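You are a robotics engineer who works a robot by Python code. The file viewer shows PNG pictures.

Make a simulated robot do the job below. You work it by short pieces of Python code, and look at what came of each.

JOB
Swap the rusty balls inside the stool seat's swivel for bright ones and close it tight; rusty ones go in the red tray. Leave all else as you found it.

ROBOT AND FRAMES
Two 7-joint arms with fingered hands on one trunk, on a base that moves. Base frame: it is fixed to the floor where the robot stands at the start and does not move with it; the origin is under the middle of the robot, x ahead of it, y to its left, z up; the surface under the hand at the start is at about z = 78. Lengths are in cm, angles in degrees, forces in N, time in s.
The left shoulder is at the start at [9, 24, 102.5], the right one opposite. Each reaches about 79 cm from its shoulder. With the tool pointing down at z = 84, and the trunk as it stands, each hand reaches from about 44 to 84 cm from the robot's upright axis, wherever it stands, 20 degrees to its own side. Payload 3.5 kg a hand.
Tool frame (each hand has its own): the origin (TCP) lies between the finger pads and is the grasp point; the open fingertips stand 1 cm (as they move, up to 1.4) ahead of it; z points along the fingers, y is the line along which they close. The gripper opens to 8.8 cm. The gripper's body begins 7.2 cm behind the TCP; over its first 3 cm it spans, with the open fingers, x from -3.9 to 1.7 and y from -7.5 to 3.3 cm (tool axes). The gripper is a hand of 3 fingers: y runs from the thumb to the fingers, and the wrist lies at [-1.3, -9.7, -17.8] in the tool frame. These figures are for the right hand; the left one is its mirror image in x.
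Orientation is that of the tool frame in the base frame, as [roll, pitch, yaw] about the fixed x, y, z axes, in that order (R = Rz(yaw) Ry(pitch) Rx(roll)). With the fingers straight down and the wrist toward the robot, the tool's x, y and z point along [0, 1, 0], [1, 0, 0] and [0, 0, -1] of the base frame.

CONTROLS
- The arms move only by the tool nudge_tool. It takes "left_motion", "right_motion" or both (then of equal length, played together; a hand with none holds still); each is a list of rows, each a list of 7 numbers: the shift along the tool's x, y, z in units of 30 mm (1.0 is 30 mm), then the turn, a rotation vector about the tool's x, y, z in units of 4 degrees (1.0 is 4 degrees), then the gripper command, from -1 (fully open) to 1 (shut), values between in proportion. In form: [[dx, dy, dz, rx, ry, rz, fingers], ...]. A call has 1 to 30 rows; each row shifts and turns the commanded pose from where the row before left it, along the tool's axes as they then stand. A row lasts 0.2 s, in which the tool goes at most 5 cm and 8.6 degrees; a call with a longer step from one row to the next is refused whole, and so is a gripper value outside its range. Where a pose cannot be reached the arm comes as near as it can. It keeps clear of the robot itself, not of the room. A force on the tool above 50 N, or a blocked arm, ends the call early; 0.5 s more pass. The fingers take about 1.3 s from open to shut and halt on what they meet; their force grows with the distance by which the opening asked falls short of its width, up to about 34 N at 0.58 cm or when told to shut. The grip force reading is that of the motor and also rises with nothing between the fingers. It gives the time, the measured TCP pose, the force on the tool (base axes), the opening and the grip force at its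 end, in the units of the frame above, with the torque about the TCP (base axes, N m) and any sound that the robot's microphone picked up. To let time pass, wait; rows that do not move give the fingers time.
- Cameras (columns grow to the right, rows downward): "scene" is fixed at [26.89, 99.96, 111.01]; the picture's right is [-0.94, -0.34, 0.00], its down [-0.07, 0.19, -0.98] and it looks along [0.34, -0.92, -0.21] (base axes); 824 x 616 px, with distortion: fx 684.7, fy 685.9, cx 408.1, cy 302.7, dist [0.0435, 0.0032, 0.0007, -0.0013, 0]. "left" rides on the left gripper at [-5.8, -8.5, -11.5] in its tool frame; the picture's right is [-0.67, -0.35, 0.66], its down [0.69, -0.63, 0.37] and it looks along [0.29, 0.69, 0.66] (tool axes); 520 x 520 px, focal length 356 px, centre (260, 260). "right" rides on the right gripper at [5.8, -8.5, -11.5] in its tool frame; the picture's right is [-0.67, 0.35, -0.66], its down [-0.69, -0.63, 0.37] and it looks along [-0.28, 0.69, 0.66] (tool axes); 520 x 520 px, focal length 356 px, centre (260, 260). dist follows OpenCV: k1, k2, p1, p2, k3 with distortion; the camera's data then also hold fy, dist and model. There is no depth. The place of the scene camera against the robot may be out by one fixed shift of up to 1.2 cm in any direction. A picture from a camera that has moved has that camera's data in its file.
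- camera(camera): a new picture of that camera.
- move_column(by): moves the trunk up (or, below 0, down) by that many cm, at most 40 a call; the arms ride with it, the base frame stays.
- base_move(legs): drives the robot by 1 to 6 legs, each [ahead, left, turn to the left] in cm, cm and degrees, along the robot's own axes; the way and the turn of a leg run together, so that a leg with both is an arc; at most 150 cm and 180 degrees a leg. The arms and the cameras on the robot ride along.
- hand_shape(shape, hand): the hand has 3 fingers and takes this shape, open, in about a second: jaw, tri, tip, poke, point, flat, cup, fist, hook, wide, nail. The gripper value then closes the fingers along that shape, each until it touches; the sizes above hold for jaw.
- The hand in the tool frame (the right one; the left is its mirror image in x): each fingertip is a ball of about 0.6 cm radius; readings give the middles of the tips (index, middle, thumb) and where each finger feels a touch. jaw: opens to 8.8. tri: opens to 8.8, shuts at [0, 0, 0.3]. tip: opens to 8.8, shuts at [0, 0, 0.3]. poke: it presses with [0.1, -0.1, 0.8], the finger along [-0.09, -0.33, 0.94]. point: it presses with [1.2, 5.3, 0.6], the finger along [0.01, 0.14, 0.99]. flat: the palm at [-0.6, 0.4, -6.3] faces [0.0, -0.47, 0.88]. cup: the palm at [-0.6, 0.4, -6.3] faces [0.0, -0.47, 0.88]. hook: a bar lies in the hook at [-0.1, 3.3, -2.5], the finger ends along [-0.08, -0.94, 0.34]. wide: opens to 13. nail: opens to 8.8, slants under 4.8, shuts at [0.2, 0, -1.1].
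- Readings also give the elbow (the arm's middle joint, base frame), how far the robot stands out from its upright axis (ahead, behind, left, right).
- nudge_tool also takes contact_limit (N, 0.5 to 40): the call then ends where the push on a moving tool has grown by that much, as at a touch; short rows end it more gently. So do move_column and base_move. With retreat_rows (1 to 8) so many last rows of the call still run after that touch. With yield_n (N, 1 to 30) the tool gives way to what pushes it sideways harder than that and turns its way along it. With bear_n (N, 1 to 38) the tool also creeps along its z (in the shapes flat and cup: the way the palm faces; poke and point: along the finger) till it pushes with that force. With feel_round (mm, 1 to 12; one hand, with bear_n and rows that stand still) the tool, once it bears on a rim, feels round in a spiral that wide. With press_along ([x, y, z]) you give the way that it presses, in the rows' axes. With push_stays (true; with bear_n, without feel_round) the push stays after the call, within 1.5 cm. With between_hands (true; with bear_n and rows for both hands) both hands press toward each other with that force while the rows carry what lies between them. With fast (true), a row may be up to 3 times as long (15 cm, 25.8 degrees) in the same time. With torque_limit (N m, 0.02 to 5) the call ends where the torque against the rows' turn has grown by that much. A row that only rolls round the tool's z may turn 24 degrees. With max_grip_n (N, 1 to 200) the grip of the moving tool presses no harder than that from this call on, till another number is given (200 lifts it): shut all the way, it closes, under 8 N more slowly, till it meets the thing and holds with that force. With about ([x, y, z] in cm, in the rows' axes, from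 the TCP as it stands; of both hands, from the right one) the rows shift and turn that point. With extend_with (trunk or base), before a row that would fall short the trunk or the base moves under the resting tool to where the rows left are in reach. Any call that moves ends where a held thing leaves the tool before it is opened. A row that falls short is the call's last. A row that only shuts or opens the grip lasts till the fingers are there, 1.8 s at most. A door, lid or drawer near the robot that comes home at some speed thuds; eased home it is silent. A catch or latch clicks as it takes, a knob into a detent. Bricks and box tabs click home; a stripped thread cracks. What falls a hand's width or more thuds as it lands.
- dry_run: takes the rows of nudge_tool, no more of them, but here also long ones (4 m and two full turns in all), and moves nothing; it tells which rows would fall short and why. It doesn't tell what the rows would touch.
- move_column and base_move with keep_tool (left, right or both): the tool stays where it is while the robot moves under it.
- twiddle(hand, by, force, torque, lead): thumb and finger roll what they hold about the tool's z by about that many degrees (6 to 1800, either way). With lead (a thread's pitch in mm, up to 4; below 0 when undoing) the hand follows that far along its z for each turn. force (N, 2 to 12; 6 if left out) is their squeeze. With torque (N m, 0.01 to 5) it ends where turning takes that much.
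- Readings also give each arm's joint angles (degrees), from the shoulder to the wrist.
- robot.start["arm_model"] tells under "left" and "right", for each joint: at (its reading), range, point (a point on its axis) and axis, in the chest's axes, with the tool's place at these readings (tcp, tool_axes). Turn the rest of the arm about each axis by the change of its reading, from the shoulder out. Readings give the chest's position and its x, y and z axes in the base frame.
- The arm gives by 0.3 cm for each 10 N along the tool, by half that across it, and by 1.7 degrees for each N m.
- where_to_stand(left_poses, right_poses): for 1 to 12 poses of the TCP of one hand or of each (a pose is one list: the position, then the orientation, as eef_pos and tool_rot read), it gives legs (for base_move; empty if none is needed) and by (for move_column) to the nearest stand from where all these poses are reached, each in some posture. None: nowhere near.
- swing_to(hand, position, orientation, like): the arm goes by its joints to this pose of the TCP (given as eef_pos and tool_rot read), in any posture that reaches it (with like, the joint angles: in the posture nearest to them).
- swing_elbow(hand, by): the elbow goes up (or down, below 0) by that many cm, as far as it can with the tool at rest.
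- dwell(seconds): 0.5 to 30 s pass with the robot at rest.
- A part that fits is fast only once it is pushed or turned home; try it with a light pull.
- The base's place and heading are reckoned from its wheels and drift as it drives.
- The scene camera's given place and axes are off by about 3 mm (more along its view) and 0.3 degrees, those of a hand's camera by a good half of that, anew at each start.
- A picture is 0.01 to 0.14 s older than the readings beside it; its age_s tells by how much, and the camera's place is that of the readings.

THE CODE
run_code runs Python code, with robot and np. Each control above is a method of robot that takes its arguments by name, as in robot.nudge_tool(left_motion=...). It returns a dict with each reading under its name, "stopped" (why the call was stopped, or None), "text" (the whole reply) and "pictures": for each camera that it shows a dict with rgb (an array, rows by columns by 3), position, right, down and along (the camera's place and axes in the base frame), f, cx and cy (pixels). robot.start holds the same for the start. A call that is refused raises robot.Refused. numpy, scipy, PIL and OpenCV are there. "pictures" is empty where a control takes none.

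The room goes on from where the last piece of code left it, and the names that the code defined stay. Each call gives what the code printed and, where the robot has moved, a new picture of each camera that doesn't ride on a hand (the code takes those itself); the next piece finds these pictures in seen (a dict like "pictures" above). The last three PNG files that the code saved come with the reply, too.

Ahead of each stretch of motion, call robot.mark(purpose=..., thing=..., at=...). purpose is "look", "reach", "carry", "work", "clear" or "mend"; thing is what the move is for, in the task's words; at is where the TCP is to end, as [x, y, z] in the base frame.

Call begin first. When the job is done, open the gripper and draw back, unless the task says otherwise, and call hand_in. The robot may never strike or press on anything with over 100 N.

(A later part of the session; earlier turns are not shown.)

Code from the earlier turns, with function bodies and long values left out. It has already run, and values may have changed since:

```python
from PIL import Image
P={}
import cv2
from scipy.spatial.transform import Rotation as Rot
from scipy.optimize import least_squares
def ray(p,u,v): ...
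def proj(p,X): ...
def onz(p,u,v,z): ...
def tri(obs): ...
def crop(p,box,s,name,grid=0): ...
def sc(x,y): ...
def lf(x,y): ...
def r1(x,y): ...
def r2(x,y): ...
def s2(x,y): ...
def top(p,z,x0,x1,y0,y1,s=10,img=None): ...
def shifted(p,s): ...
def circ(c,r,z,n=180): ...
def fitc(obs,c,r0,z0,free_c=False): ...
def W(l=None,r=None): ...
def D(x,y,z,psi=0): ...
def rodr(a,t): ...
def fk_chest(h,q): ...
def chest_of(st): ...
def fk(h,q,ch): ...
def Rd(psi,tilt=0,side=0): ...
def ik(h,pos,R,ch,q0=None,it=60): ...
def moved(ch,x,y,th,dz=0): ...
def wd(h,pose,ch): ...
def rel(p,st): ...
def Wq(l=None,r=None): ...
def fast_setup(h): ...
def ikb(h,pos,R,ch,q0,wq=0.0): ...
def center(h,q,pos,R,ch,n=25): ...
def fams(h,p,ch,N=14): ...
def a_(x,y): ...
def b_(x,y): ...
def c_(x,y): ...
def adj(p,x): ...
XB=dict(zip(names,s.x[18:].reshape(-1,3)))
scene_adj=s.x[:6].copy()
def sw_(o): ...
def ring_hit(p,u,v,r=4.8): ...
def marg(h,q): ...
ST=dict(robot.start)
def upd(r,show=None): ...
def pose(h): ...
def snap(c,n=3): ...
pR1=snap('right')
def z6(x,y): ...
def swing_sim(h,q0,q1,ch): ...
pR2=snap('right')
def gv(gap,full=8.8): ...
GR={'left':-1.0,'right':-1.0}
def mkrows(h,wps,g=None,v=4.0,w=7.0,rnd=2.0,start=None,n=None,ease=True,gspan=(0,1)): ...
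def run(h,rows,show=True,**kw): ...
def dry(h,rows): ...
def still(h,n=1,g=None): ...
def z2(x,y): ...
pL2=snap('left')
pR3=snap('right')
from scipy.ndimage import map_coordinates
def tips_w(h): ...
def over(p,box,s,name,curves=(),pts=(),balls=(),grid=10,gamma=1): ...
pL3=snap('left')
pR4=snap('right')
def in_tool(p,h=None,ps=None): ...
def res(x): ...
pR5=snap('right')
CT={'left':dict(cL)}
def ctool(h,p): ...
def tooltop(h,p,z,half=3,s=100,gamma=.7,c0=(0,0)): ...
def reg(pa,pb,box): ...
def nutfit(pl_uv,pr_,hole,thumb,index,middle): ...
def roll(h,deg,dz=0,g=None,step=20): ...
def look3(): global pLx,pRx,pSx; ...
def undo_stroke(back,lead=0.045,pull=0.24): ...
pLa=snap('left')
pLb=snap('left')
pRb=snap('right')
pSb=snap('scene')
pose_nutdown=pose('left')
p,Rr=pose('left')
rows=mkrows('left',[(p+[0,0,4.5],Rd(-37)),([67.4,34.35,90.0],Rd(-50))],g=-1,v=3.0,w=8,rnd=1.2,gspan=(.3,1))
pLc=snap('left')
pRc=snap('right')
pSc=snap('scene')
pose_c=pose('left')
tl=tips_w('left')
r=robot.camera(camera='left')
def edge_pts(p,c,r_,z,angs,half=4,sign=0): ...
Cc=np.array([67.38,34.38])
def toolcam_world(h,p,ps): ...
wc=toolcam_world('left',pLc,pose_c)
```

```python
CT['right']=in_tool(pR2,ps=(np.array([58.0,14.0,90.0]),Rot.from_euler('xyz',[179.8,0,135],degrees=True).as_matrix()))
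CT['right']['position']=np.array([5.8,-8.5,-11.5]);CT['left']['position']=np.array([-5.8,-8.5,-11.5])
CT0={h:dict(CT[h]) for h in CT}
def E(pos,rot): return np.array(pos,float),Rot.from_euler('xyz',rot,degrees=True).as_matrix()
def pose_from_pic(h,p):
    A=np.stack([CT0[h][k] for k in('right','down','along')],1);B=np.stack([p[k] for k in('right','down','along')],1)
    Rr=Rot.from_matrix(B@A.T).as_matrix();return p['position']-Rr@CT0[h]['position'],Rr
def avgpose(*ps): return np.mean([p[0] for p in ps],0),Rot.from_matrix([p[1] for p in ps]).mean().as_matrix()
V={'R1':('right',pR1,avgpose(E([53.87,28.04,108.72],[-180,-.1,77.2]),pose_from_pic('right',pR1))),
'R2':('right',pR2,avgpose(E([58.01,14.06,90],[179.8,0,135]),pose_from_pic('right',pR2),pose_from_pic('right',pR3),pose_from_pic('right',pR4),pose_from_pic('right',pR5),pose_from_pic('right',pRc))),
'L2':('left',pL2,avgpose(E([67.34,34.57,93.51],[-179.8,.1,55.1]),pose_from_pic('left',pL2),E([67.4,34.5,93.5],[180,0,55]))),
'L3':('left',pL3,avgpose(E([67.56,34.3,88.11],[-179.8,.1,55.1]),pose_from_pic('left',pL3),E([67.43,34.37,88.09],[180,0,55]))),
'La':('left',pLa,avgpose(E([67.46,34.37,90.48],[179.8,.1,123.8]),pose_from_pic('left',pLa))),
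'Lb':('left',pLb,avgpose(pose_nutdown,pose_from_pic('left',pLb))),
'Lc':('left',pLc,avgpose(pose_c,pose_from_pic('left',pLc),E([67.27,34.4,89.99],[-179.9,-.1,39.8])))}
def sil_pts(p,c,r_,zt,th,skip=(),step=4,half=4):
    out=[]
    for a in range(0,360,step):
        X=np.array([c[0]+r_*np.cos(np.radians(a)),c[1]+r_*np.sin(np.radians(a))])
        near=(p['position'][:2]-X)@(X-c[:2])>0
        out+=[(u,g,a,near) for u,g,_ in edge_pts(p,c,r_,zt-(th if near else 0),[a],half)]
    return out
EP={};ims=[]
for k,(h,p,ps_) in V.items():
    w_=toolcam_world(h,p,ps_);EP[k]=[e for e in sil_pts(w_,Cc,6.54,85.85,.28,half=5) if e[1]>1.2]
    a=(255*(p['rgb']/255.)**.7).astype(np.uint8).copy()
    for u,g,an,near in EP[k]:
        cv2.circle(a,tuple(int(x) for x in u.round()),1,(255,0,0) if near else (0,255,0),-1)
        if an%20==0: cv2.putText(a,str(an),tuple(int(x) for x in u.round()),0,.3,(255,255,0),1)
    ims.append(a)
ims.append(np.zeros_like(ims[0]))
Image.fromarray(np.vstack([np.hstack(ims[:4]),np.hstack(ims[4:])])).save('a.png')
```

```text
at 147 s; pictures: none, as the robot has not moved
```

View /workdir/runs/start0/a.png

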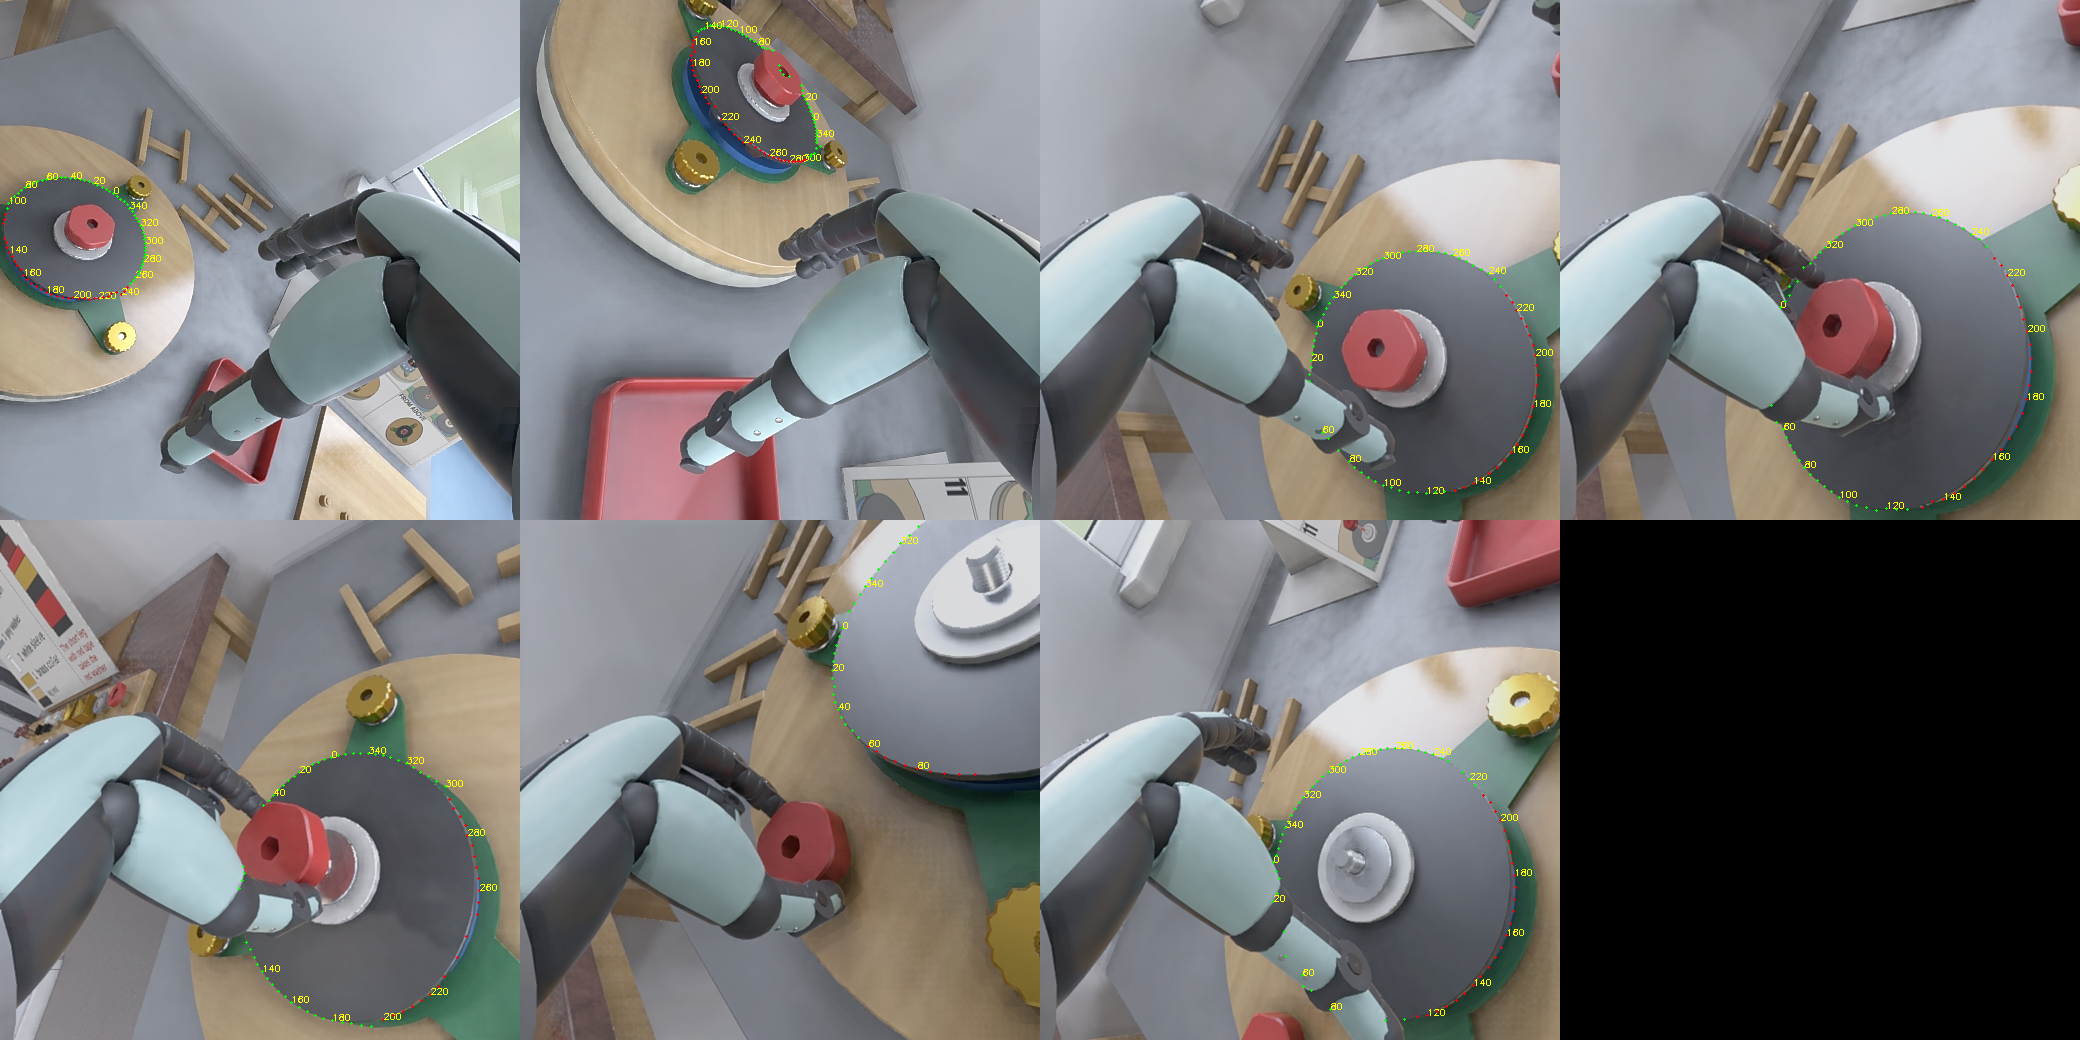

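```python
RNG={'R1':[(220,500)],'R2':[(290,380),(90,285)],'L2':[(96,380)],'L3':[(205,320),(68,160)],'La':[(270,390),(136,225)],'Lb':[(320,450)],'Lc':[(185,345),(110,140)]}
def inr(a,rs): return any(lo<=a<=hi or lo<=a+360<=hi for lo,hi in rs)
def hole(p,uv,r=3.0):
    return np.array(uv,float)
PF={'n2':{'R1':z6(732,1116),'R2':z2(249,948),'Lc':(479.6,178.3)},'n3':{'R1':z6(847,210),'R2':z2(1077,908),'L2':(256.7,289.3),'Lb':(283.8,96.2)},
'red':{'R1':z6(555,442),'R2':z2(746,431),'L2':(335.5,347.2),'L3':(271.6,325.2)}}
vk=list(V)
def build(x):
    cams={}
    for i,k in enumerate(vk):
        h,p,(t,Rr)=V[k];c=adj(CT0[h],x[0:6] if h=='left' else x[6:12]);d=x[12+6*i:18+6*i]
        R2=Rot.from_rotvec(np.radians(d[3:])).as_matrix()@Rr
        q=dict(c);q['position']=t+d[:3]+R2@c['position']
        for kk in('right','down','along'): q[kk]=R2@c[kk]
        q['rgb']=p['rgb'];cams[k]=q
    return cams
def circ_res(cam,uv,c,r_,z):
    x=(uv[:,0]-cam['cx'])/cam['f'];y=(uv[:,1]-cam['cy'])/cam['f']
    d=cam['along']+x[:,None]*cam['right']+y[:,None]*cam['down']
    X=cam['position']+d*((z-cam['position'][2])/d[:,2])[:,None]
    a=np.arctan2(X[:,1]-c[1],X[:,0]-c[0]);z=np.broadcast_to(z,a.shape)
    P0=np.stack([c[0]+r_*np.cos(a),c[1]+r_*np.sin(a),z],1);P1=np.stack([c[0]+r_*np.cos(a+.01),c[1]+r_*np.sin(a+.01),z],1)
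    u0=proj(cam,P0);t=proj(cam,P1)-u0;t/=np.linalg.norm(t,axis=1)[:,None]
    return (uv-u0)[:,0]*t[:,1]-(uv-u0)[:,1]*t[:,0]
nv=12+6*len(vk)
ED={k:(np.array([e[0] for e in EP[k] if inr(e[2],RNG[k])]),np.array([e[3] for e in EP[k] if inr(e[2],RNG[k])])) for k in vk}
TIPS=[(np.array([0.02,4.87,0.17]),(242.6,257.9)),(np.array([0.03,-4.96,0.08]),(336.3,446.5)),(np.array([0.02,3.41,0.31]),(252.9,275.6)),(np.array([0.04,-3.5,0.3]),(317,402.3))]
def res(x):
    cams=build(x);cx_,cy_,r_,zt,th=x[nv:nv+5];F=x[nv+5:].reshape(3,3)
    r=[x[:12]/np.array(([.12]*3+[.25]*3)*2),x[12:nv]/np.array(([.06]*3+[.1]*3)*len(vk)),[(th-.3)/.1]]
    for k in vk:
        uv,near=ED[k];r.append(circ_res(cams[k],uv,(cx_,cy_),r_,zt-th*near)/np.where(near,1.5,.8))
    for Xi,n in zip(F,PF):
        for k,uv in PF[n].items(): r.append((proj(cams[k],Xi)[0]-uv)/.5)
    r.append([(F[0,2]-F[1,2])/.03]);r.append((F[2,:2]-[cx_,cy_])/.08)
    c=adj(CT0['left'],x[:6])
    for X,uv in TIPS: r.append((proj(c,X)[0]-uv)/1.3)
    return np.concatenate(r)
s=least_squares(res,np.r_[np.zeros(nv),67.38,34.38,6.54,85.85,.28,60.17,26.4,85.28,77.9,32.3,85.3,67.35,34.46,88.6],loss='soft_l1')
cov=np.linalg.inv(s.jac.T@s.jac);sd=np.sqrt(np.diag(cov))
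np.set_printoptions(precision=3)
print('cams',s.x[:12].reshape(2,6));print('poses',s.x[12:nv].reshape(-1,6));print('plate',s.x[nv:nv+5],sd[nv:nv+5]);print(s.x[nv+5:].reshape(3,3));print(np.sqrt(np.mean(s.fun**2)))
CAMS=build(s.x);FIT=s.x.copy()
CT['left']=adj(CT0['left'],s.x[:6]);CT['right']=adj(CT0['right'],s.x[6:12])
np.set_printoptions(precision=2)
```

```text
cams [[ 0.01   0.011 -0.098  0.231 -0.065  0.171]
 [-0.074  0.085  0.037 -0.048  0.022  0.193]]
poses [[ 0.003 -0.017 -0.016 -0.053  0.01  -0.007]
 [ 0.008  0.007  0.007  0.046  0.043 -0.016]
 [ 0.008 -0.029  0.02  -0.003  0.046  0.026]
 [ 0.034  0.029  0.048  0.045 -0.011 -0.   ]
 [ 0.012 -0.069 -0.052 -0.013  0.012 -0.   ]
 [-0.086  0.055  0.019 -0.116 -0.013 -0.04 ]
 [-0.01   0.015 -0.029  0.034 -0.011 -0.018]]
plate [67.442 34.338  6.575 85.854  0.258] [0.053 0.044 0.024 0.089 0.047]
[[60.25  26.266 85.25 ]
 [78.032 32.117 85.252]
 [67.478 34.344 88.531]]
0.8127638682624508
at 147 s; pictures: none, as the robot has not moved
```

```python
PC=np.array([67.44,34.34,85.72])   # plate centre, mid-plane
Rg=Rd(-50,tilt=-1.0)
def tcp_for(c,y0=-0.15,zt=-1.15,Rr=None):
    Rr=Rg if Rr is None else Rr
    return PC-Rr@np.array([c,y0,zt])
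t_=tcp_for(-2.8,-0.19)+[0,0,1.3]
robot.mark(purpose='reach',thing="the swivel's top plate with its washers",at=[float(x) for x in tcp_for(-2.8,-0.19)])
r=run('left',mkrows('left',[(t_,Rg)],v=1.6),contact_limit=3)
pLd=snap('left');pRd=snap('right');pSd=snap('scene');pose_d=avgpose(pose('left'),pose_from_pic('left',pLd))
print(t_,pose_d[0])
def wcam(h,p,ps_=None): return toolcam_world(h,p,ps_ if ps_ is not None else avgpose(pose(h),pose_from_pic(h,p)))
tl=np.array(ST['left_fingertips'])@pose_d[1].T+pose_d[0];print(tl)
cR2=dict(CAMS['R2']);cR2['rgb']=pRd['rgb']
over(wcam('left',pLd),(150,150,520,520),3,'a.png',balls=[(t,.58) for t in tl],curves=[circ(PC,6.575,85.86)],gamma=.7,grid=20)
crop(pSd,(170,310,370,430),7,'b.png',10);over(cR2,(140,0,340,190),6,'c.png',balls=[(t,.58) for t in tl],curves=[circ(PC,6.575,85.86)],gamma=.6)
```

```text
t 149.1 stopped: None
  left [69.86, 35.92, 85.82] [179.3, -0.3, 39.7] F [0.5, 0.3, 0.2] T [0.04, -0.02, -0.01] gap 12.92 grip 0.0 
     tips [[-0.49, 7.0, -1.28], [0.94, 7.11, -1.1], [-0.02, -7.12, -1.44]] q [127.4, 68.8, -113.8, 118.6, 81.3, -38.2, 61.8] elb [56.4, 69.1, 116.3]
  > left joints allow a turn about the tool's z of: [0.0, -130.0]
[69.72 35.98 85.87] [69.85 35.99 85.9 ]
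[[73.94 30.3  87.26]
 [75.11 31.13 87.09]
 [65.27 41.46 87.26]]
at 149 s; pictures: scene, a.png, b.png, c.png
```

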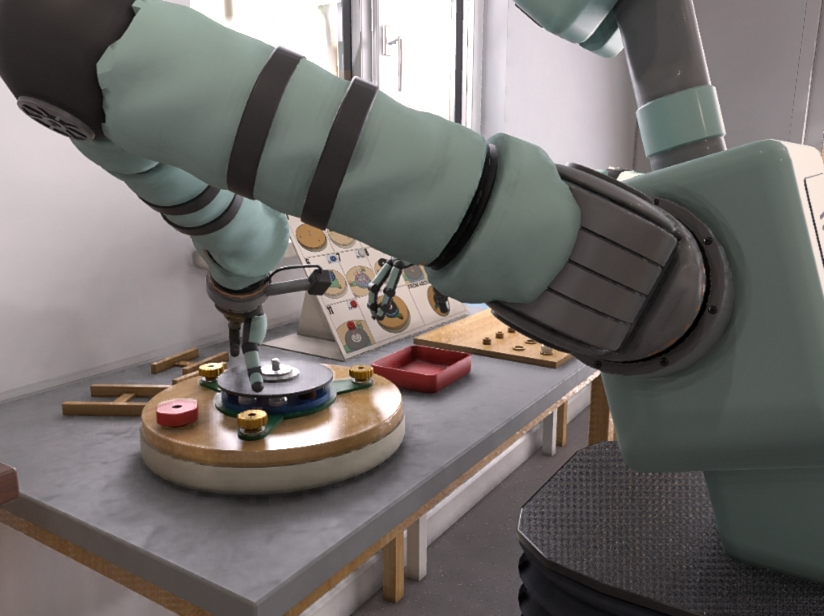

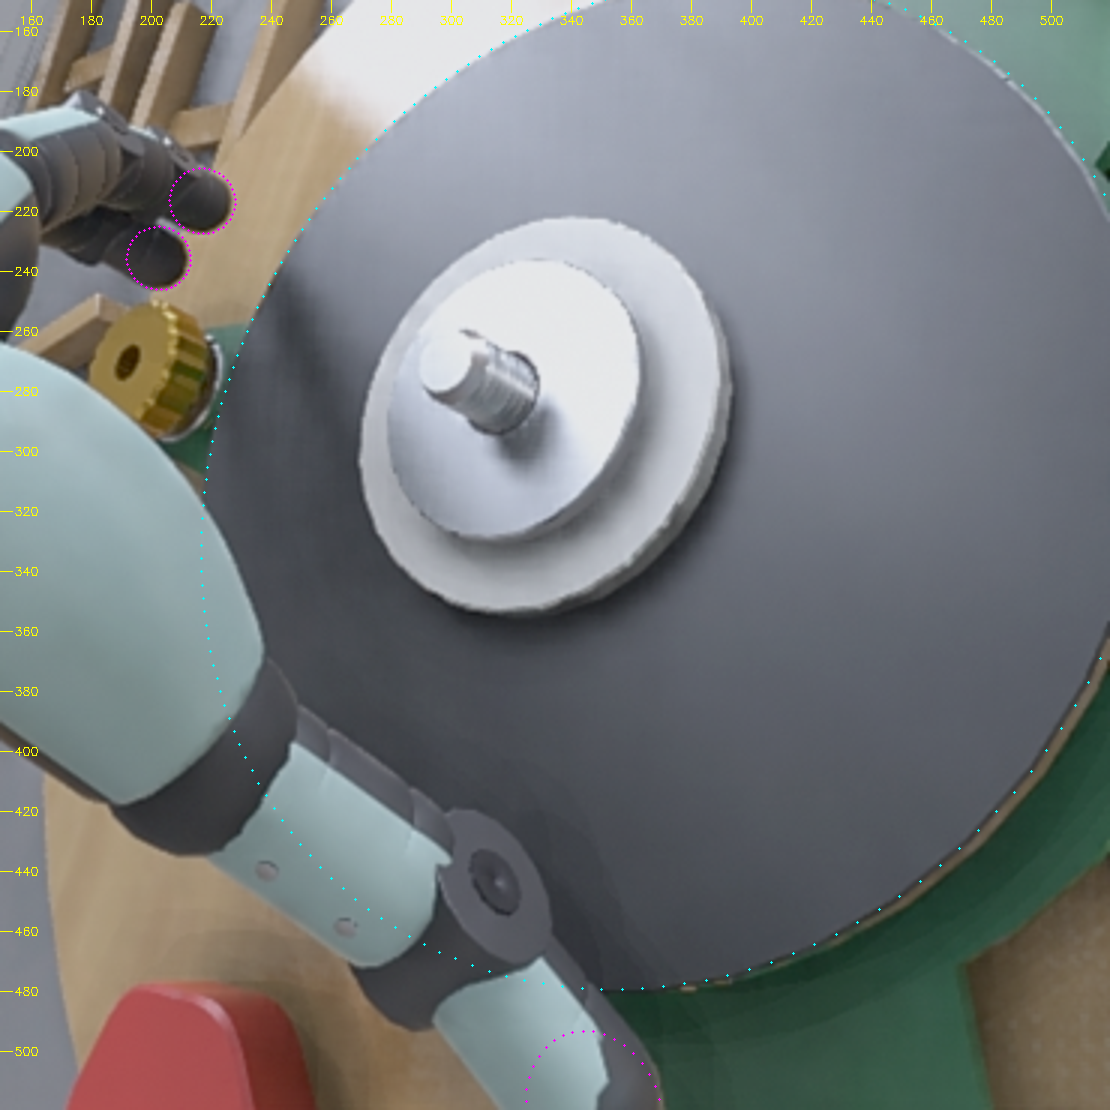

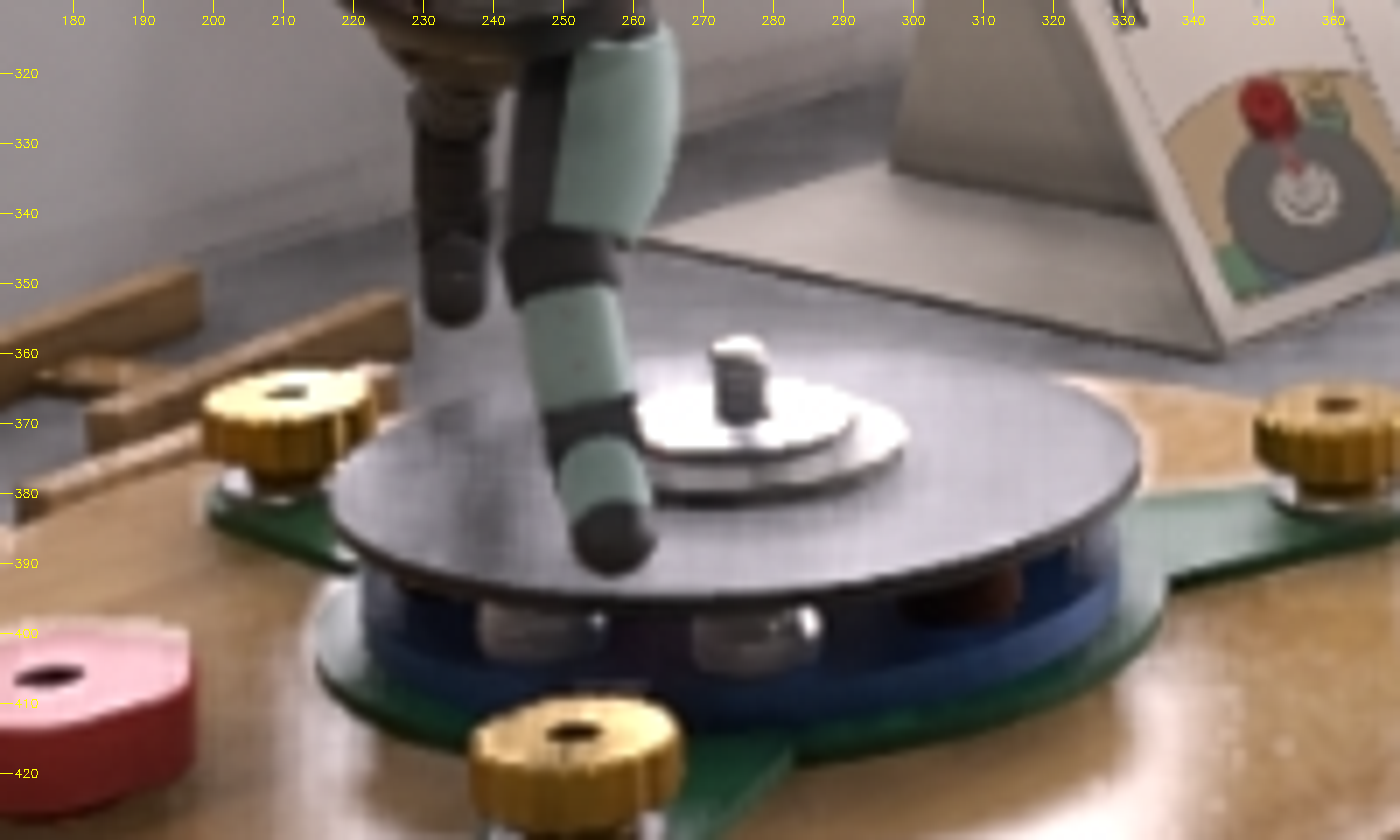

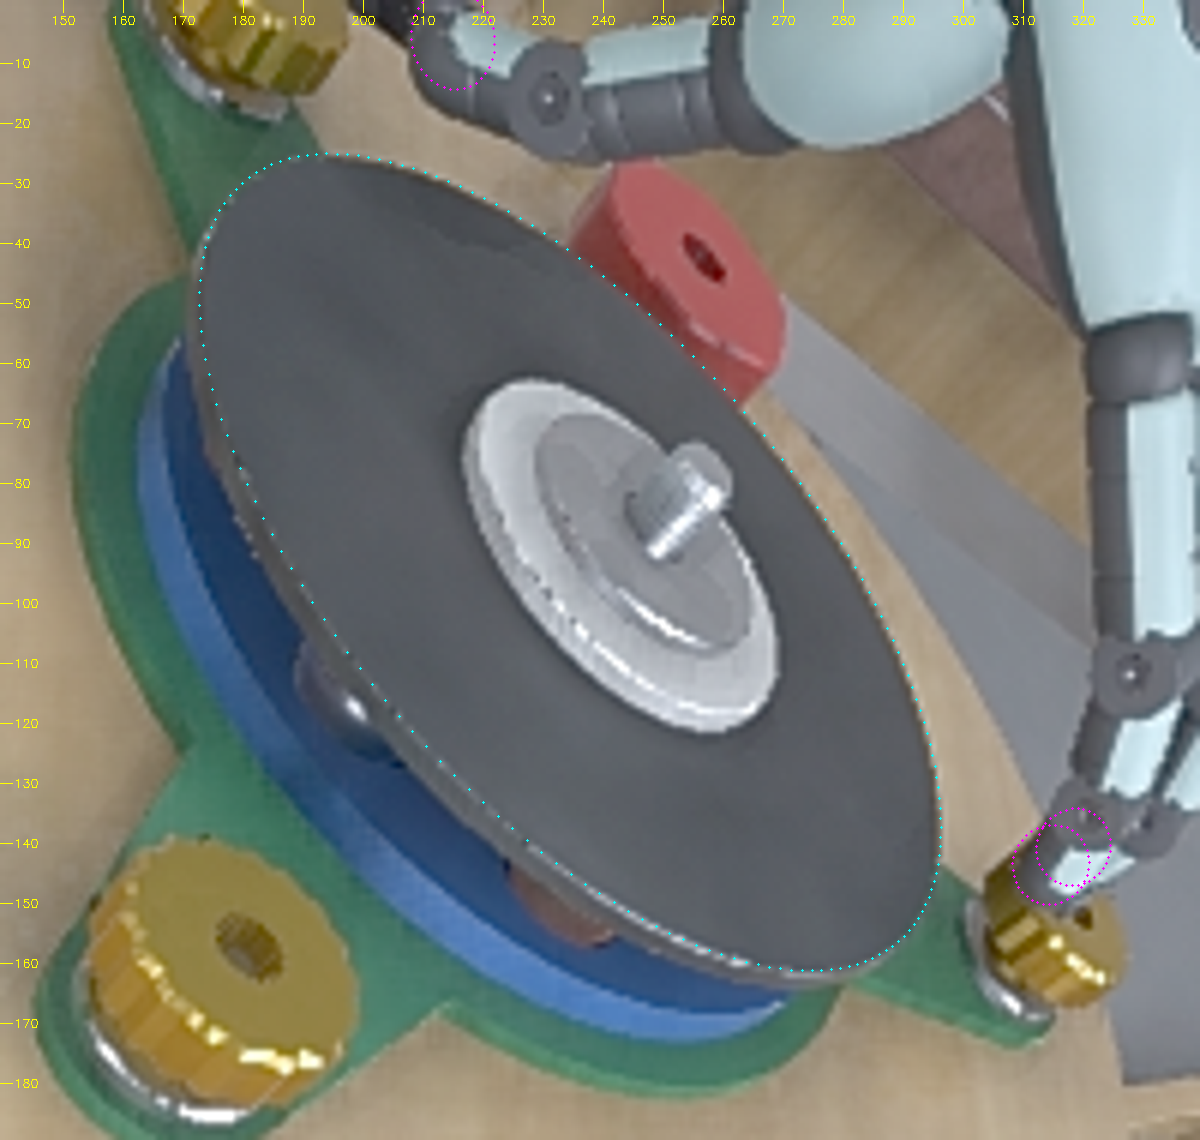

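```python
wl=wcam('left',pLd,pose_d)
def to_tool(X,ps_): return ps_[1].T@(X-ps_[0])
X,e=tri([(wl,314.5,443.5),(cR2,231,15.7)]);print('thumb IP',to_tool(X,pose_d),e)
over(cR2,(190,0,340,60),10,'a.png',balls=[(t,.58) for t in tl],gamma=.6)
over(cR2,(290,30,400,170),8,'b.png',balls=[(t,.58) for t in tl],gamma=.6)
# right fingers: joints in the plane x=0 of the left tool
def on_toolx(cam,uv,x,ps_):
    o,d=ray(cam,*uv);o=to_tool(o,ps_);d=ps_[1].T@d;return o+d*(x-o[0])/d[0]
for nm,uv,x in [('thumb IP',(231,15.7),-.6),('thumb MCP',(262,12),0),('thumb tip',(215,8),0),('index DIP',(320.5,135.5),-1.0),('index PIP',(328,111.5),-1.1),('index MCP',(329,58),-.6)]: print(nm,on_toolx(cR2,uv,x,pose_d))
```

```text
thumb IP [-0.59 -5.43 -2.3 ] [0.02, 0.02]
thumb IP [-0.6  -5.44 -2.29]
thumb MCP [ 0.   -3.85 -4.28]
thumb tip [ 0.   -7.05 -1.32]
index DIP [-1.    6.72 -2.4 ]
index PIP [-1.1   5.54 -4.22]
index MCP [-0.6   2.43 -6.58]
at 149 s; pictures: a.png, b.png
```

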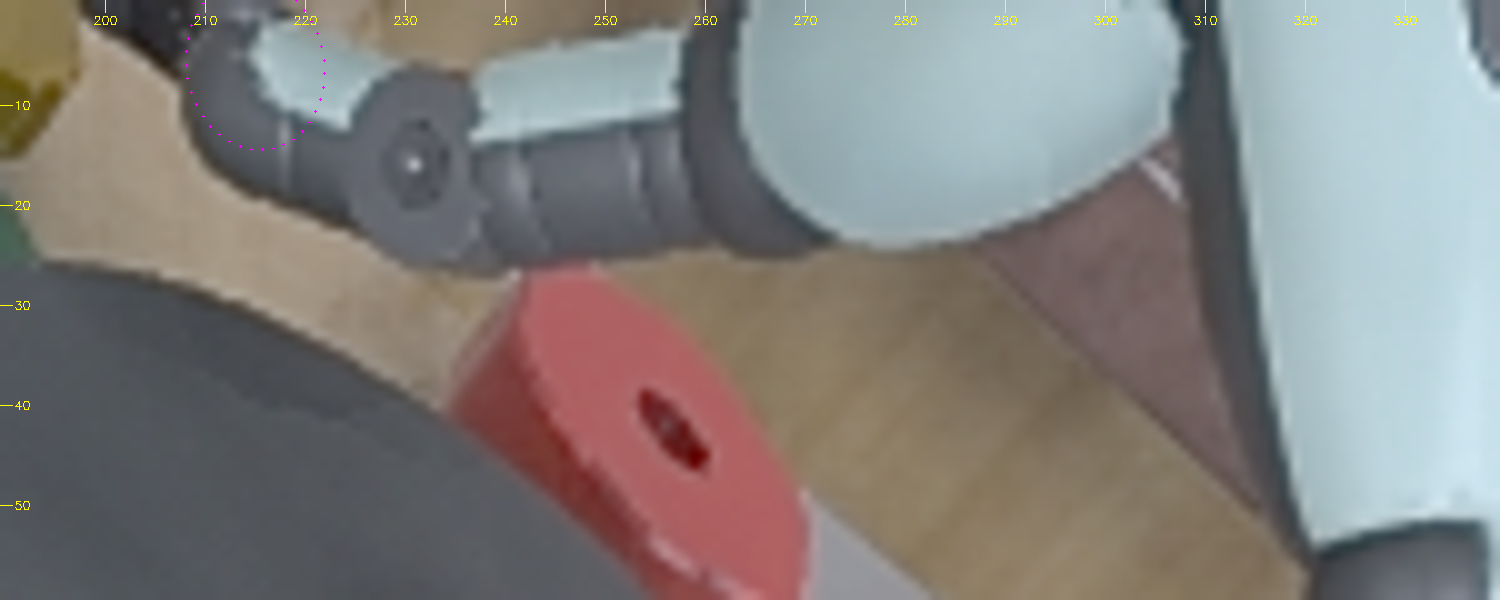

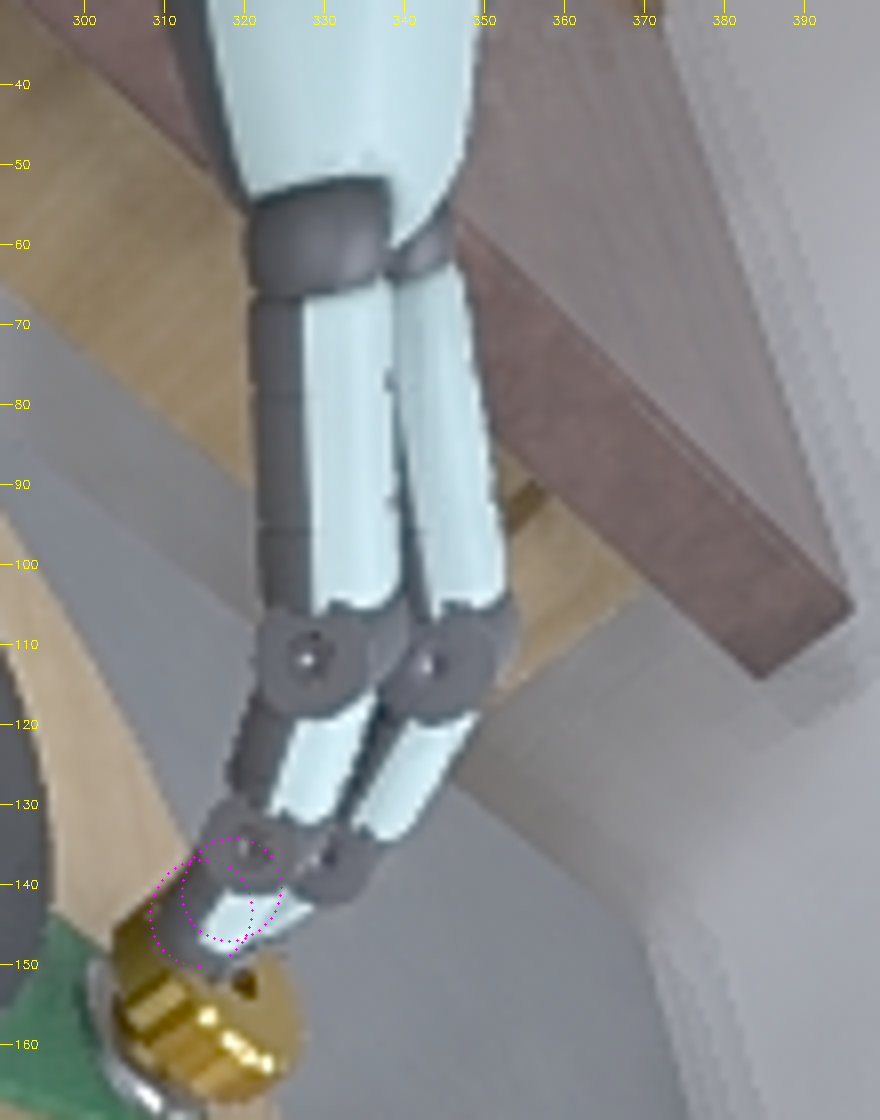

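```python
cRb=CAMS['R2']
ps_=V['Lb'][2]
for nm,uv,x in [('thumb IP',(239.2,9.2),-.6),('thumb tip',(236.3,28.5),0),('index DIP',(279.2,64.8),-.55),('index PIP',(295.3,53.2),-.7),('index MCP',(316,17),-.5),('mid PIP',(285.7,41.2),.2),('mid DIP',(276.5,16.2),.15)]: print(nm,on_toolx(cRb,uv,x,ps_))
# cage: top outer edge and bottom edge
def fit_pts(obs,r0,z0,c=PC):
    def f(x): return np.concatenate([circ_res(cam,np.array(uv,float),c,x[0],x[1]) for cam,uv in obs])
    s=least_squares(f,[r0,z0],loss='soft_l1');return s.x,np.abs(s.fun).max()
sN=adj(P['scene'],scene_adj);sN=shifted(sN,PC-np.array([XB['red'][0],XB['red'][1],PC[2]]));sN['rgb']=pSc['rgb']
print('scene check',proj(sN,FIT[nv+5:].reshape(3,3)),sc(1410,262),sc(208,249),sc(720,149))
top_e=[z2(*q) for q in [(163,400),(175,505),(240,640),(340,790),(470,915),(600,995),(700,1015)]]
bot_e=[z2(*q) for q in [(138,440),(160,560),(230,690),(330,830),(460,955),(590,1030),(690,1043)]]
print('cage top',fit_pts([(cRb,top_e),(sN,[sc(*q) for q in [(720,590),(900,566),(1060,512),(400,565),(1150,450)]])],6.2,84.2))
print('cage bottom',fit_pts([(cRb,bot_e),(sN,[sc(*q) for q in [(720,640),(900,612),(1060,560),(400,605),(1150,500)]])],6.2,83.5))
c2=dict(cRb);c2['rgb']=pR2['rgb']
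over(c2,(40,360,290,520),5,'a.png',gamma=.8)
over(CAMS['Lc'],(390,0,520,100),8,'b.png',gamma=.8)
over(CAMS['R1'],(170,340,300,500),7,'c.png',gamma=.8)
```

```text
thumb IP [-0.6  -3.29 -1.49]
thumb tip [ 0.   -2.44  0.27]
index DIP [-0.55  3.11 -0.74]
index PIP [-0.7   3.47 -2.84]
index MCP [-0.5   2.57 -6.45]
mid PIP [ 0.2   2.06 -2.6 ]
mid DIP [ 0.15 -0.19 -3.51]
scene check [[359.94 366.94]
 [210.26 365.84]
 [274.16 353.02]] (360.75, 367.25) (210.5, 365.625) (274.5, 353.125)
cage top (array([ 6.16, 84.1 ]), np.float64(1.640056722148719))
cage bottom (array([ 6.18, 83.47]), np.float64(2.474961981052231))
at 149 s; pictures: a.png, b.png, c.png
```

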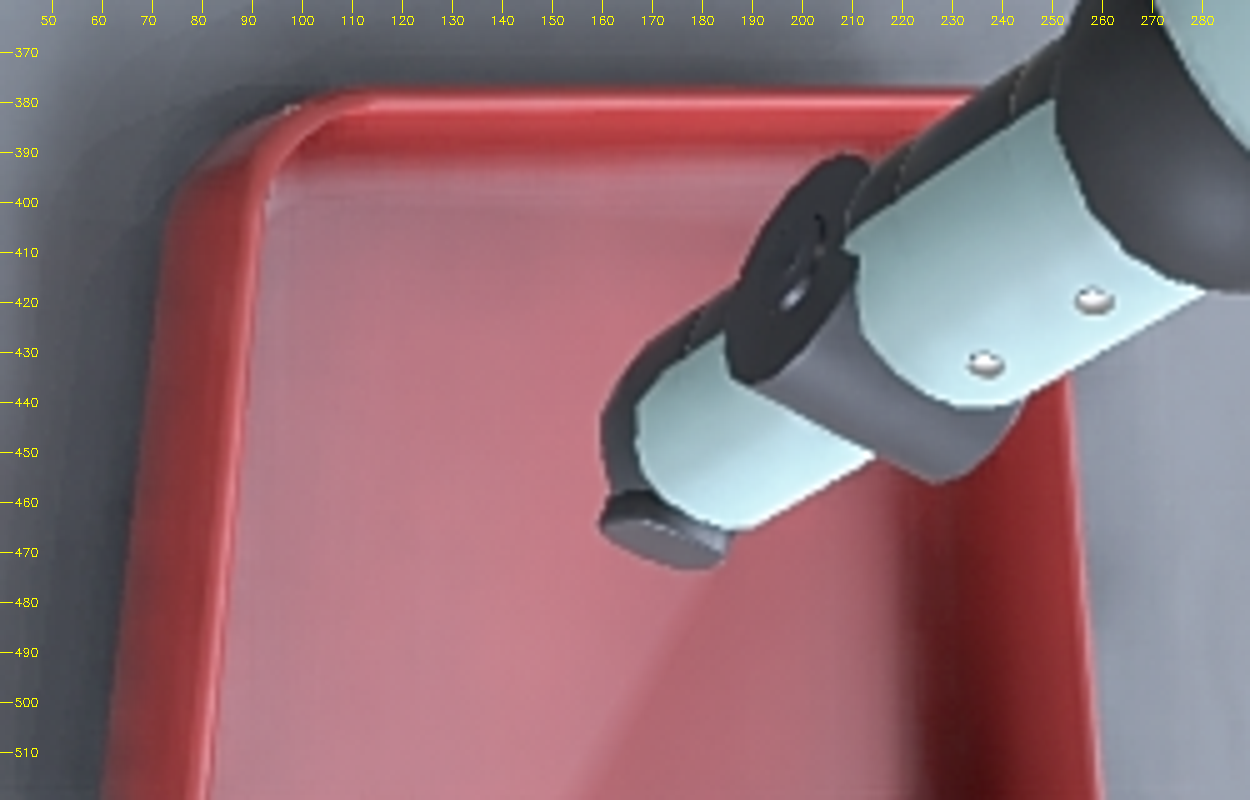

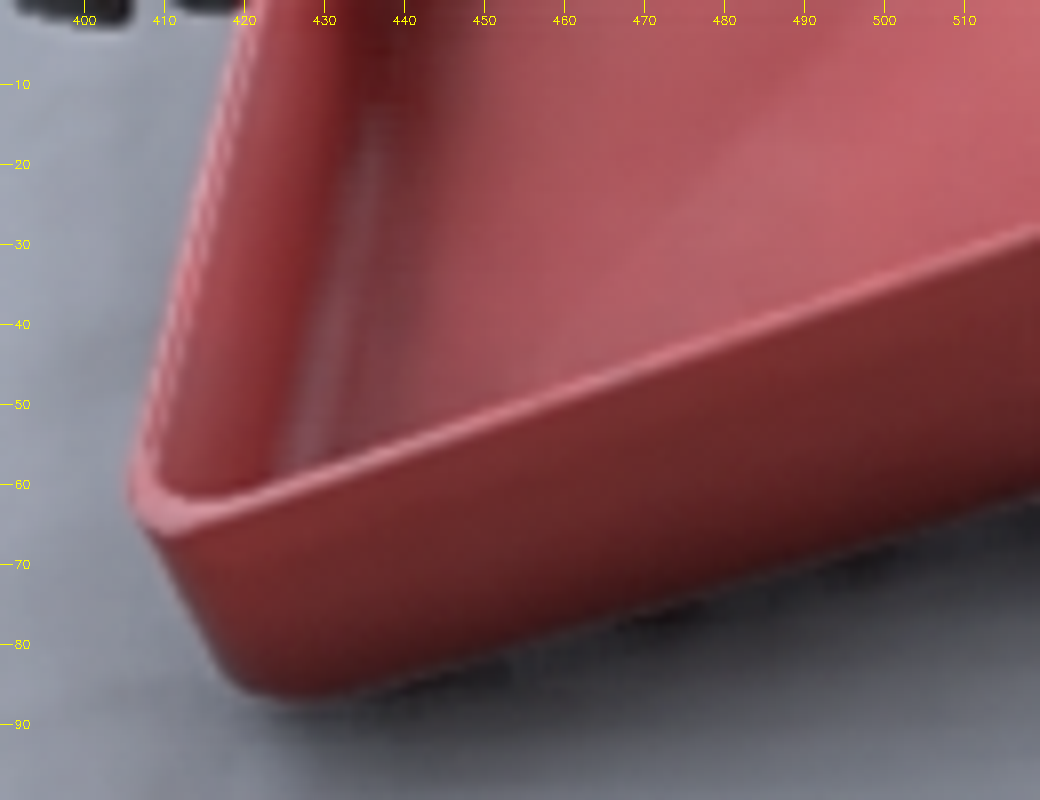

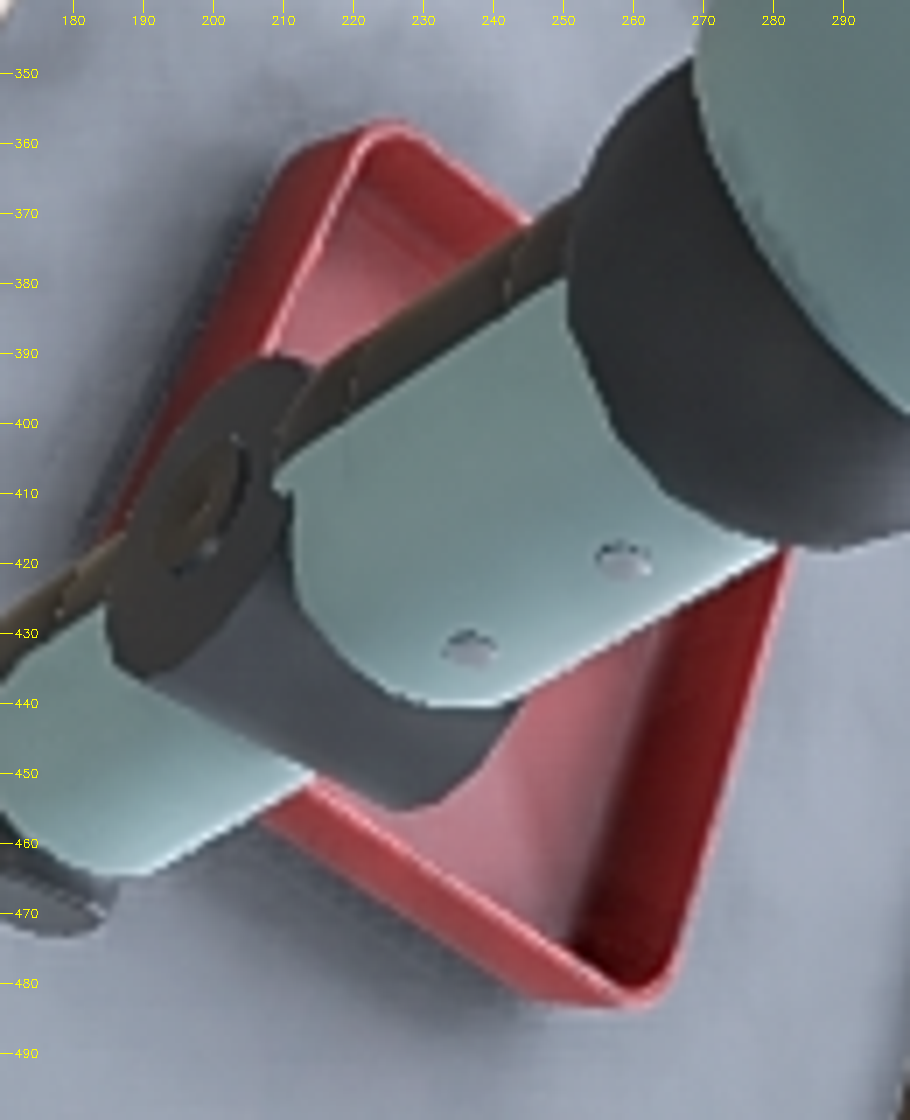

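```python
def cc(o,s): return lambda x,y:(o[0]+x/s-.5,o[1]+y/s-.5)
fa,fb,fc=cc((40,360),5),cc((390,0),8),cc((170,340),7)
TR=[('R2',fa,'L',[(400,99),(700,99),(940,100)]),('R2',fa,'N',[(255,220),(235,450),(208,760)]),('R2',fa,'F',[(1068,400),(1085,600),(1098,770)]),
('Lc',fb,'L',[(300,488),(600,382),(1000,243)]),('Lc',fb,'F',[(150,430),(195,220),(252,20)]),
('R1',fc,'L',[(345,180),(280,335)]),('R1',fc,'F',[(440,150),(520,215)]),('R1',fc,'R',[(785,580),(735,770),(690,925)]),('R1',fc,'N',[(330,790),(450,875),(590,975)])]
def rs(x):
    a=np.radians(x[2]);f=np.array([np.cos(a),np.sin(a)]);l=np.array([-np.sin(a),np.cos(a)]);r=[]
    for k,fn,side,qs in TR:
        for q in qs:
            X=onz(CAMS[k],*fn(*q),x[5])[:2]-x[:2]
            r.append({'L':X@l-x[3]/2,'R':X@l+x[3]/2,'F':X@f-x[4]/2,'N':X@f+x[4]/2}[side])
    return r
s=least_squares(rs,[58.5,6.5,-13,12.5,9.5,81]);print('tray',s.x,np.abs(s.fun).max());TRAY=s.x
# cradle geometry (left-hand tool coordinates; right is mirrored in x)
LINKS={'thumb':[([0.02,-2.58,.29],[0,-3.35,-1.49],.58),([0,-3.35,-1.49],[0,-3.6,-4.1],.7),([0,-3.6,-4.6],[0,-4.5,-8],1.5)],
'index':[([0,2.52,.38],[0,3.15,-.74],.56),([0,3.15,-.74],[-.1,3.5,-2.84],.6),([-.1,3.5,-2.84],[-.4,2.5,-6.5],.7)],
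'mid':[([.8,2.1,-2.6],[.75,-.19,-3.5],.6),([.8,2.1,-2.6],[1,2.4,-6.5],.7)]}
PSI=-12.0
def Rcr(h,roll_): return Rd(PSI,side=(-roll_ if h=='left' else roll_))
uL=Rot.from_euler('z',PSI,degrees=True).apply([0,1,0]);uF=Rot.from_euler('z',PSI,degrees=True).apply([1,0,0])
print('left z axis',Rcr('left',45)[:,2],'right',Rcr('right',45)[:,2])
def link_pts(h,t,Rr,name,i,n=15):
    a,b,r_=LINKS[name][i];m=np.array([1 if h=='left' else -1,1,1]);return t+(np.linspace(a,b,n)*m)@Rr.T,r_
def disc_d(Pt,c,R_,z0,z1):
    rr=np.linalg.norm(Pt[:,:2]-c[:2],axis=1)-R_;zz=np.maximum(z0-Pt[:,2],Pt[:,2]-z1)
    return np.where((rr>0)&(zz>0),np.hypot(rr,zz),np.maximum(rr,zz))
def clear(h,t,Rr,c,R_,z0,z1,names=('thumb','index','mid')):
    return [round(min((disc_d(link_pts(h,t,Rr,n,i)[0],c,R_,z0,z1)-LINKS[n][i][2]).min() for i in range(len(LINKS[n]))),2) for n in names]
n1=np.array([64.1,44.6]);n2=np.array([60.25,26.27]);n3=np.array([78.03,32.12]);NUTP=np.array([73.25,44.5])
for roll_ in(35,45,50):
  for zc in(84.75,84.9):
    Rr=Rcr('left',roll_)
    for out in np.arange(8,5,-.01):
        tipc=np.r_[PC[:2],zc]+uL*out;t=tipc-Rr@[0,-.03,.33]
        if min(clear('left',t,Rr,PC,6.575,85.58,85.86))<=0:break
    print(roll_,zc,'out',round(out,2),'plate',clear('left',t,Rr,PC,6.575,85.58,85.86),'cage',clear('left',t,Rr,PC,6.2,83.4,84.12),'n1',clear('left',t,Rr,n1,1.45,83,85.3),'nut',clear('left',t,Rr,NUTP,2.2,83,85.1),'overlap',round(np.sqrt(7.145**2-2.55**2)-out,2))
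```

```text
tray [ 59.1    6.41 -10.41  12.71  10.67  81.  ] 0.0989769598071355
left z axis [-0.15 -0.69 -0.71] right [ 0.15  0.69 -0.71]
35 84.75 out 6.11 plate [np.float64(0.0), np.float64(0.04), np.float64(1.59)] cage [np.float64(0.22), np.float64(0.15), np.float64(2.89)] n1 [np.float64(1.13), np.float64(6.58), np.float64(3.78)] nut [np.float64(4.94), np.float64(1.57), np.float64(1.11)] overlap 0.56
35 84.9 out 6.24 plate [np.float64(-0.0), np.float64(0.03), np.float64(1.77)] cage [np.float64(0.41), np.float64(0.34), np.float64(3.09)] n1 [np.float64(1.14), np.float64(6.53), np.float64(3.84)] nut [np.float64(4.99), np.float64(1.54), np.float64(1.19)] overlap 0.43
45 84.75 out 5.97 plate [np.float64(0.0), np.float64(0.04), np.float64(1.63)] cage [np.float64(0.14), np.float64(0.09), np.float64(2.72)] n1 [np.float64(0.93), np.float64(6.64), np.float64(3.53)] nut [np.float64(4.52), np.float64(1.32), np.float64(0.66)] overlap 0.7
45 84.9 out 6.15 plate [np.float64(0.0), np.float64(0.03), np.float64(1.83)] cage [np.float64(0.36), np.float64(0.3), np.float64(2.95)] n1 [np.float64(0.93), np.float64(6.57), np.float64(3.59)] nut [np.float64(4.57), np.float64(1.29), np.float64(0.72)] overlap 0.52
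50 84.75 out 5.88 plate [np.float64(0.0), np.float64(0.04), np.float64(1.63)] cage [np.float64(0.11), np.float64(0.06), np.float64(2.6)] n1 [np.float64(0.82), np.float64(6.68), np.float64(3.42)] nut [np.float64(4.32), np.float64(1.18), np.float64(0.45)] overlap 0.79
50 84.9 out 6.09 plate [np.float64(-0.0), np.float64(0.02), np.float64(1.85)] cage [np.float64(0.33), np.float64(0.27), np.float64(2.85)] n1 [np.float64(0.81), np.float64(6.59), np.float64(3.47)] nut [np.float64(4.36), np.float64(1.14), np.float64(0.49)] overlap 0.58
at 149 s; pictures: none, as the robot has not moved
```

```python
PSI=-10.4;ROLL=40
uL=Rot.from_euler('z',PSI,degrees=True).apply([0,1,0]);uF=Rot.from_euler('z',PSI,degrees=True).apply([1,0,0])
SG={'left':1,'right':-1}
def cr_pose(h,c,out,zc):
    Rr=Rcr(h,ROLL);return np.r_[np.array(c)[:2],zc]+SG[h]*uL*out-Rr@[0,-.03,.33],Rr
def both(wl_,wr_,gl=None,gr=None,starts=(None,None),**kw):
    n=max(len(mkrows('left',wl_,start=starts[0],**kw)),len(mkrows('right',wr_,start=starts[1],**kw)))
    return mkrows('left',wl_,g=gl,n=n,start=starts[0],**kw),mkrows('right',wr_,g=gr,n=n,start=starts[1],**kw)
def run2(L_,R_,show=True,**kw):
    r=robot.nudge_tool(left_motion=L_,right_motion=R_,**kw);GR['left']=L_[-1][6];GR['right']=R_[-1][6];return upd(r,'left right' if show else None)
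def dry2(L_,R_):
    r=robot.dry_run(left_motion=L_,right_motion=R_);print('DRY',len(L_),r['text'][:900]);return r
pl_,Rl_=pose('left')
sl=cr_pose('left',PC,7.6,88.6);sr=cr_pose('right',PC,7.6,88.6)
L_,R_2=both([(pl_+[0,0.5,2.8],None),sl],[sr],v=3,w=7,rnd=1)
dry2(L_,R_2)
PT=np.r_[TRAY[:2],0]-uL*(TRAY[3]/2-2.0);print(PT)
def chain(h,poses,n=4):
    rows=[];st=pose(h)
    for ps_ in poses:
        rows+=mkrows(h,[ps_],start=st,n=n,ease=False);st=ps_
    return rows
seq=lambda h:[cr_pose(h,PC,7.6,88.6),cr_pose(h,PC,6.15,84.85),cr_pose(h,PC,6.15,90),cr_pose(h,(PC+PT)/2,6.15,90),cr_pose(h,PT,6.15,88),cr_pose(h,PT,6.15,80.2),cr_pose(h,PT,7.4,80.0)]
dry2(chain('left',seq('left')),chain('right',seq('right')))
ch=chest_of(ST)
for h in('left','right'):
    q=np.array(ST[h+'_joint angles'])
    for t,Rr in seq(h):
        q,e=ik(h,t,Rr,ch,q);print(h,q.round(),round(e,2),fk(h,q,ch)[2][3].round(),fk(h,q,ch)[2][5].round())
```

```text
DRY 13 every row is in reach
left fingertips at the last pose, as now bent (base frame): [[75.8, 41.3, 90.1], [76.1, 42.3, 89.0], [62.0, 44.2, 89.8]]
right fingertips at the last pose, as now bent (base frame): [[71.0, 26.3, 89.1], [70.9, 25.3, 88.1], [61.1, 27.6, 88.8]]
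[58.32  2.13  0.  ]
DRY 28 every row is in reach
left fingertips at the last pose, as now bent (base frame): [[66.7, 8.8, 81.7], [67.0, 9.8, 80.6], [52.9, 11.7, 81.4]]
right fingertips at the last pose, as now bent (base frame): [[62.0, -5.7, 80.5], [61.9, -6.7, 79.6], [52.2, -4.4, 80.3]]
left [ 112.   93. -105.  130.   59.  -26.  112.] 0.0 [ 49.  80. 112.] [ 62.  56. 102.]
left [ 103.   88. -101.  129.   43.  -27.  126.] 0.0 [ 52.  79. 110.] [61. 55. 98.]
left [ 117.   92. -107.  130.   61.  -28.  114.] 0.0 [ 50.  79. 113.] [ 61.  55. 103.]
left [116.  60. -95. 128.  55. -55. 151.] 0.0 [ 59.  65. 112.] [ 57.  38. 103.]
left [118.  27. -92. 105.  59. -66. 162.] 0.0 [ 60.  48. 110.] [ 52.  22. 101.]
left [109.  23. -97. 102.  47. -65. 166.] 0.0 [ 60.  47. 104.] [52. 22. 93.]
left [109.  25. -97. 104.  46. -65. 167.] 0.0 [ 61.  49. 104.] [52. 24. 93.]
right [ 81.  53. -57. 122.  66. -71. 122.] 0.0 [ 42. -10.  98.] [ 54.  16. 102.]
right [ 77.  48. -59. 120.  58. -70. 123.] 0.0 [43. -8. 95.] [55. 18. 98.]
right [ 84.  50. -57. 121.  68. -74. 124.] 0.0 [44. -8. 98.] [ 55.  18. 103.]
right [ 68.  84. -47. 129.  81. -48.  96.] 0.0 [ 29. -18. 103.] [ 50.   2. 103.]
right [ 49. 109. -47. 116. 145. -25.  14.] 0.0 [ 19. -18. 111.] [ 45. -15. 101.]
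right [ 44. 101. -51. 113. 140. -18.   6.] 0.0 [ 20. -19. 106.] [ 45. -15.  93.]
right [ 40. 101. -48. 111. 146. -20.  -0.] 0.0 [ 20. -19. 106.] [ 45. -16.  93.]
at 149 s; pictures: scene
```

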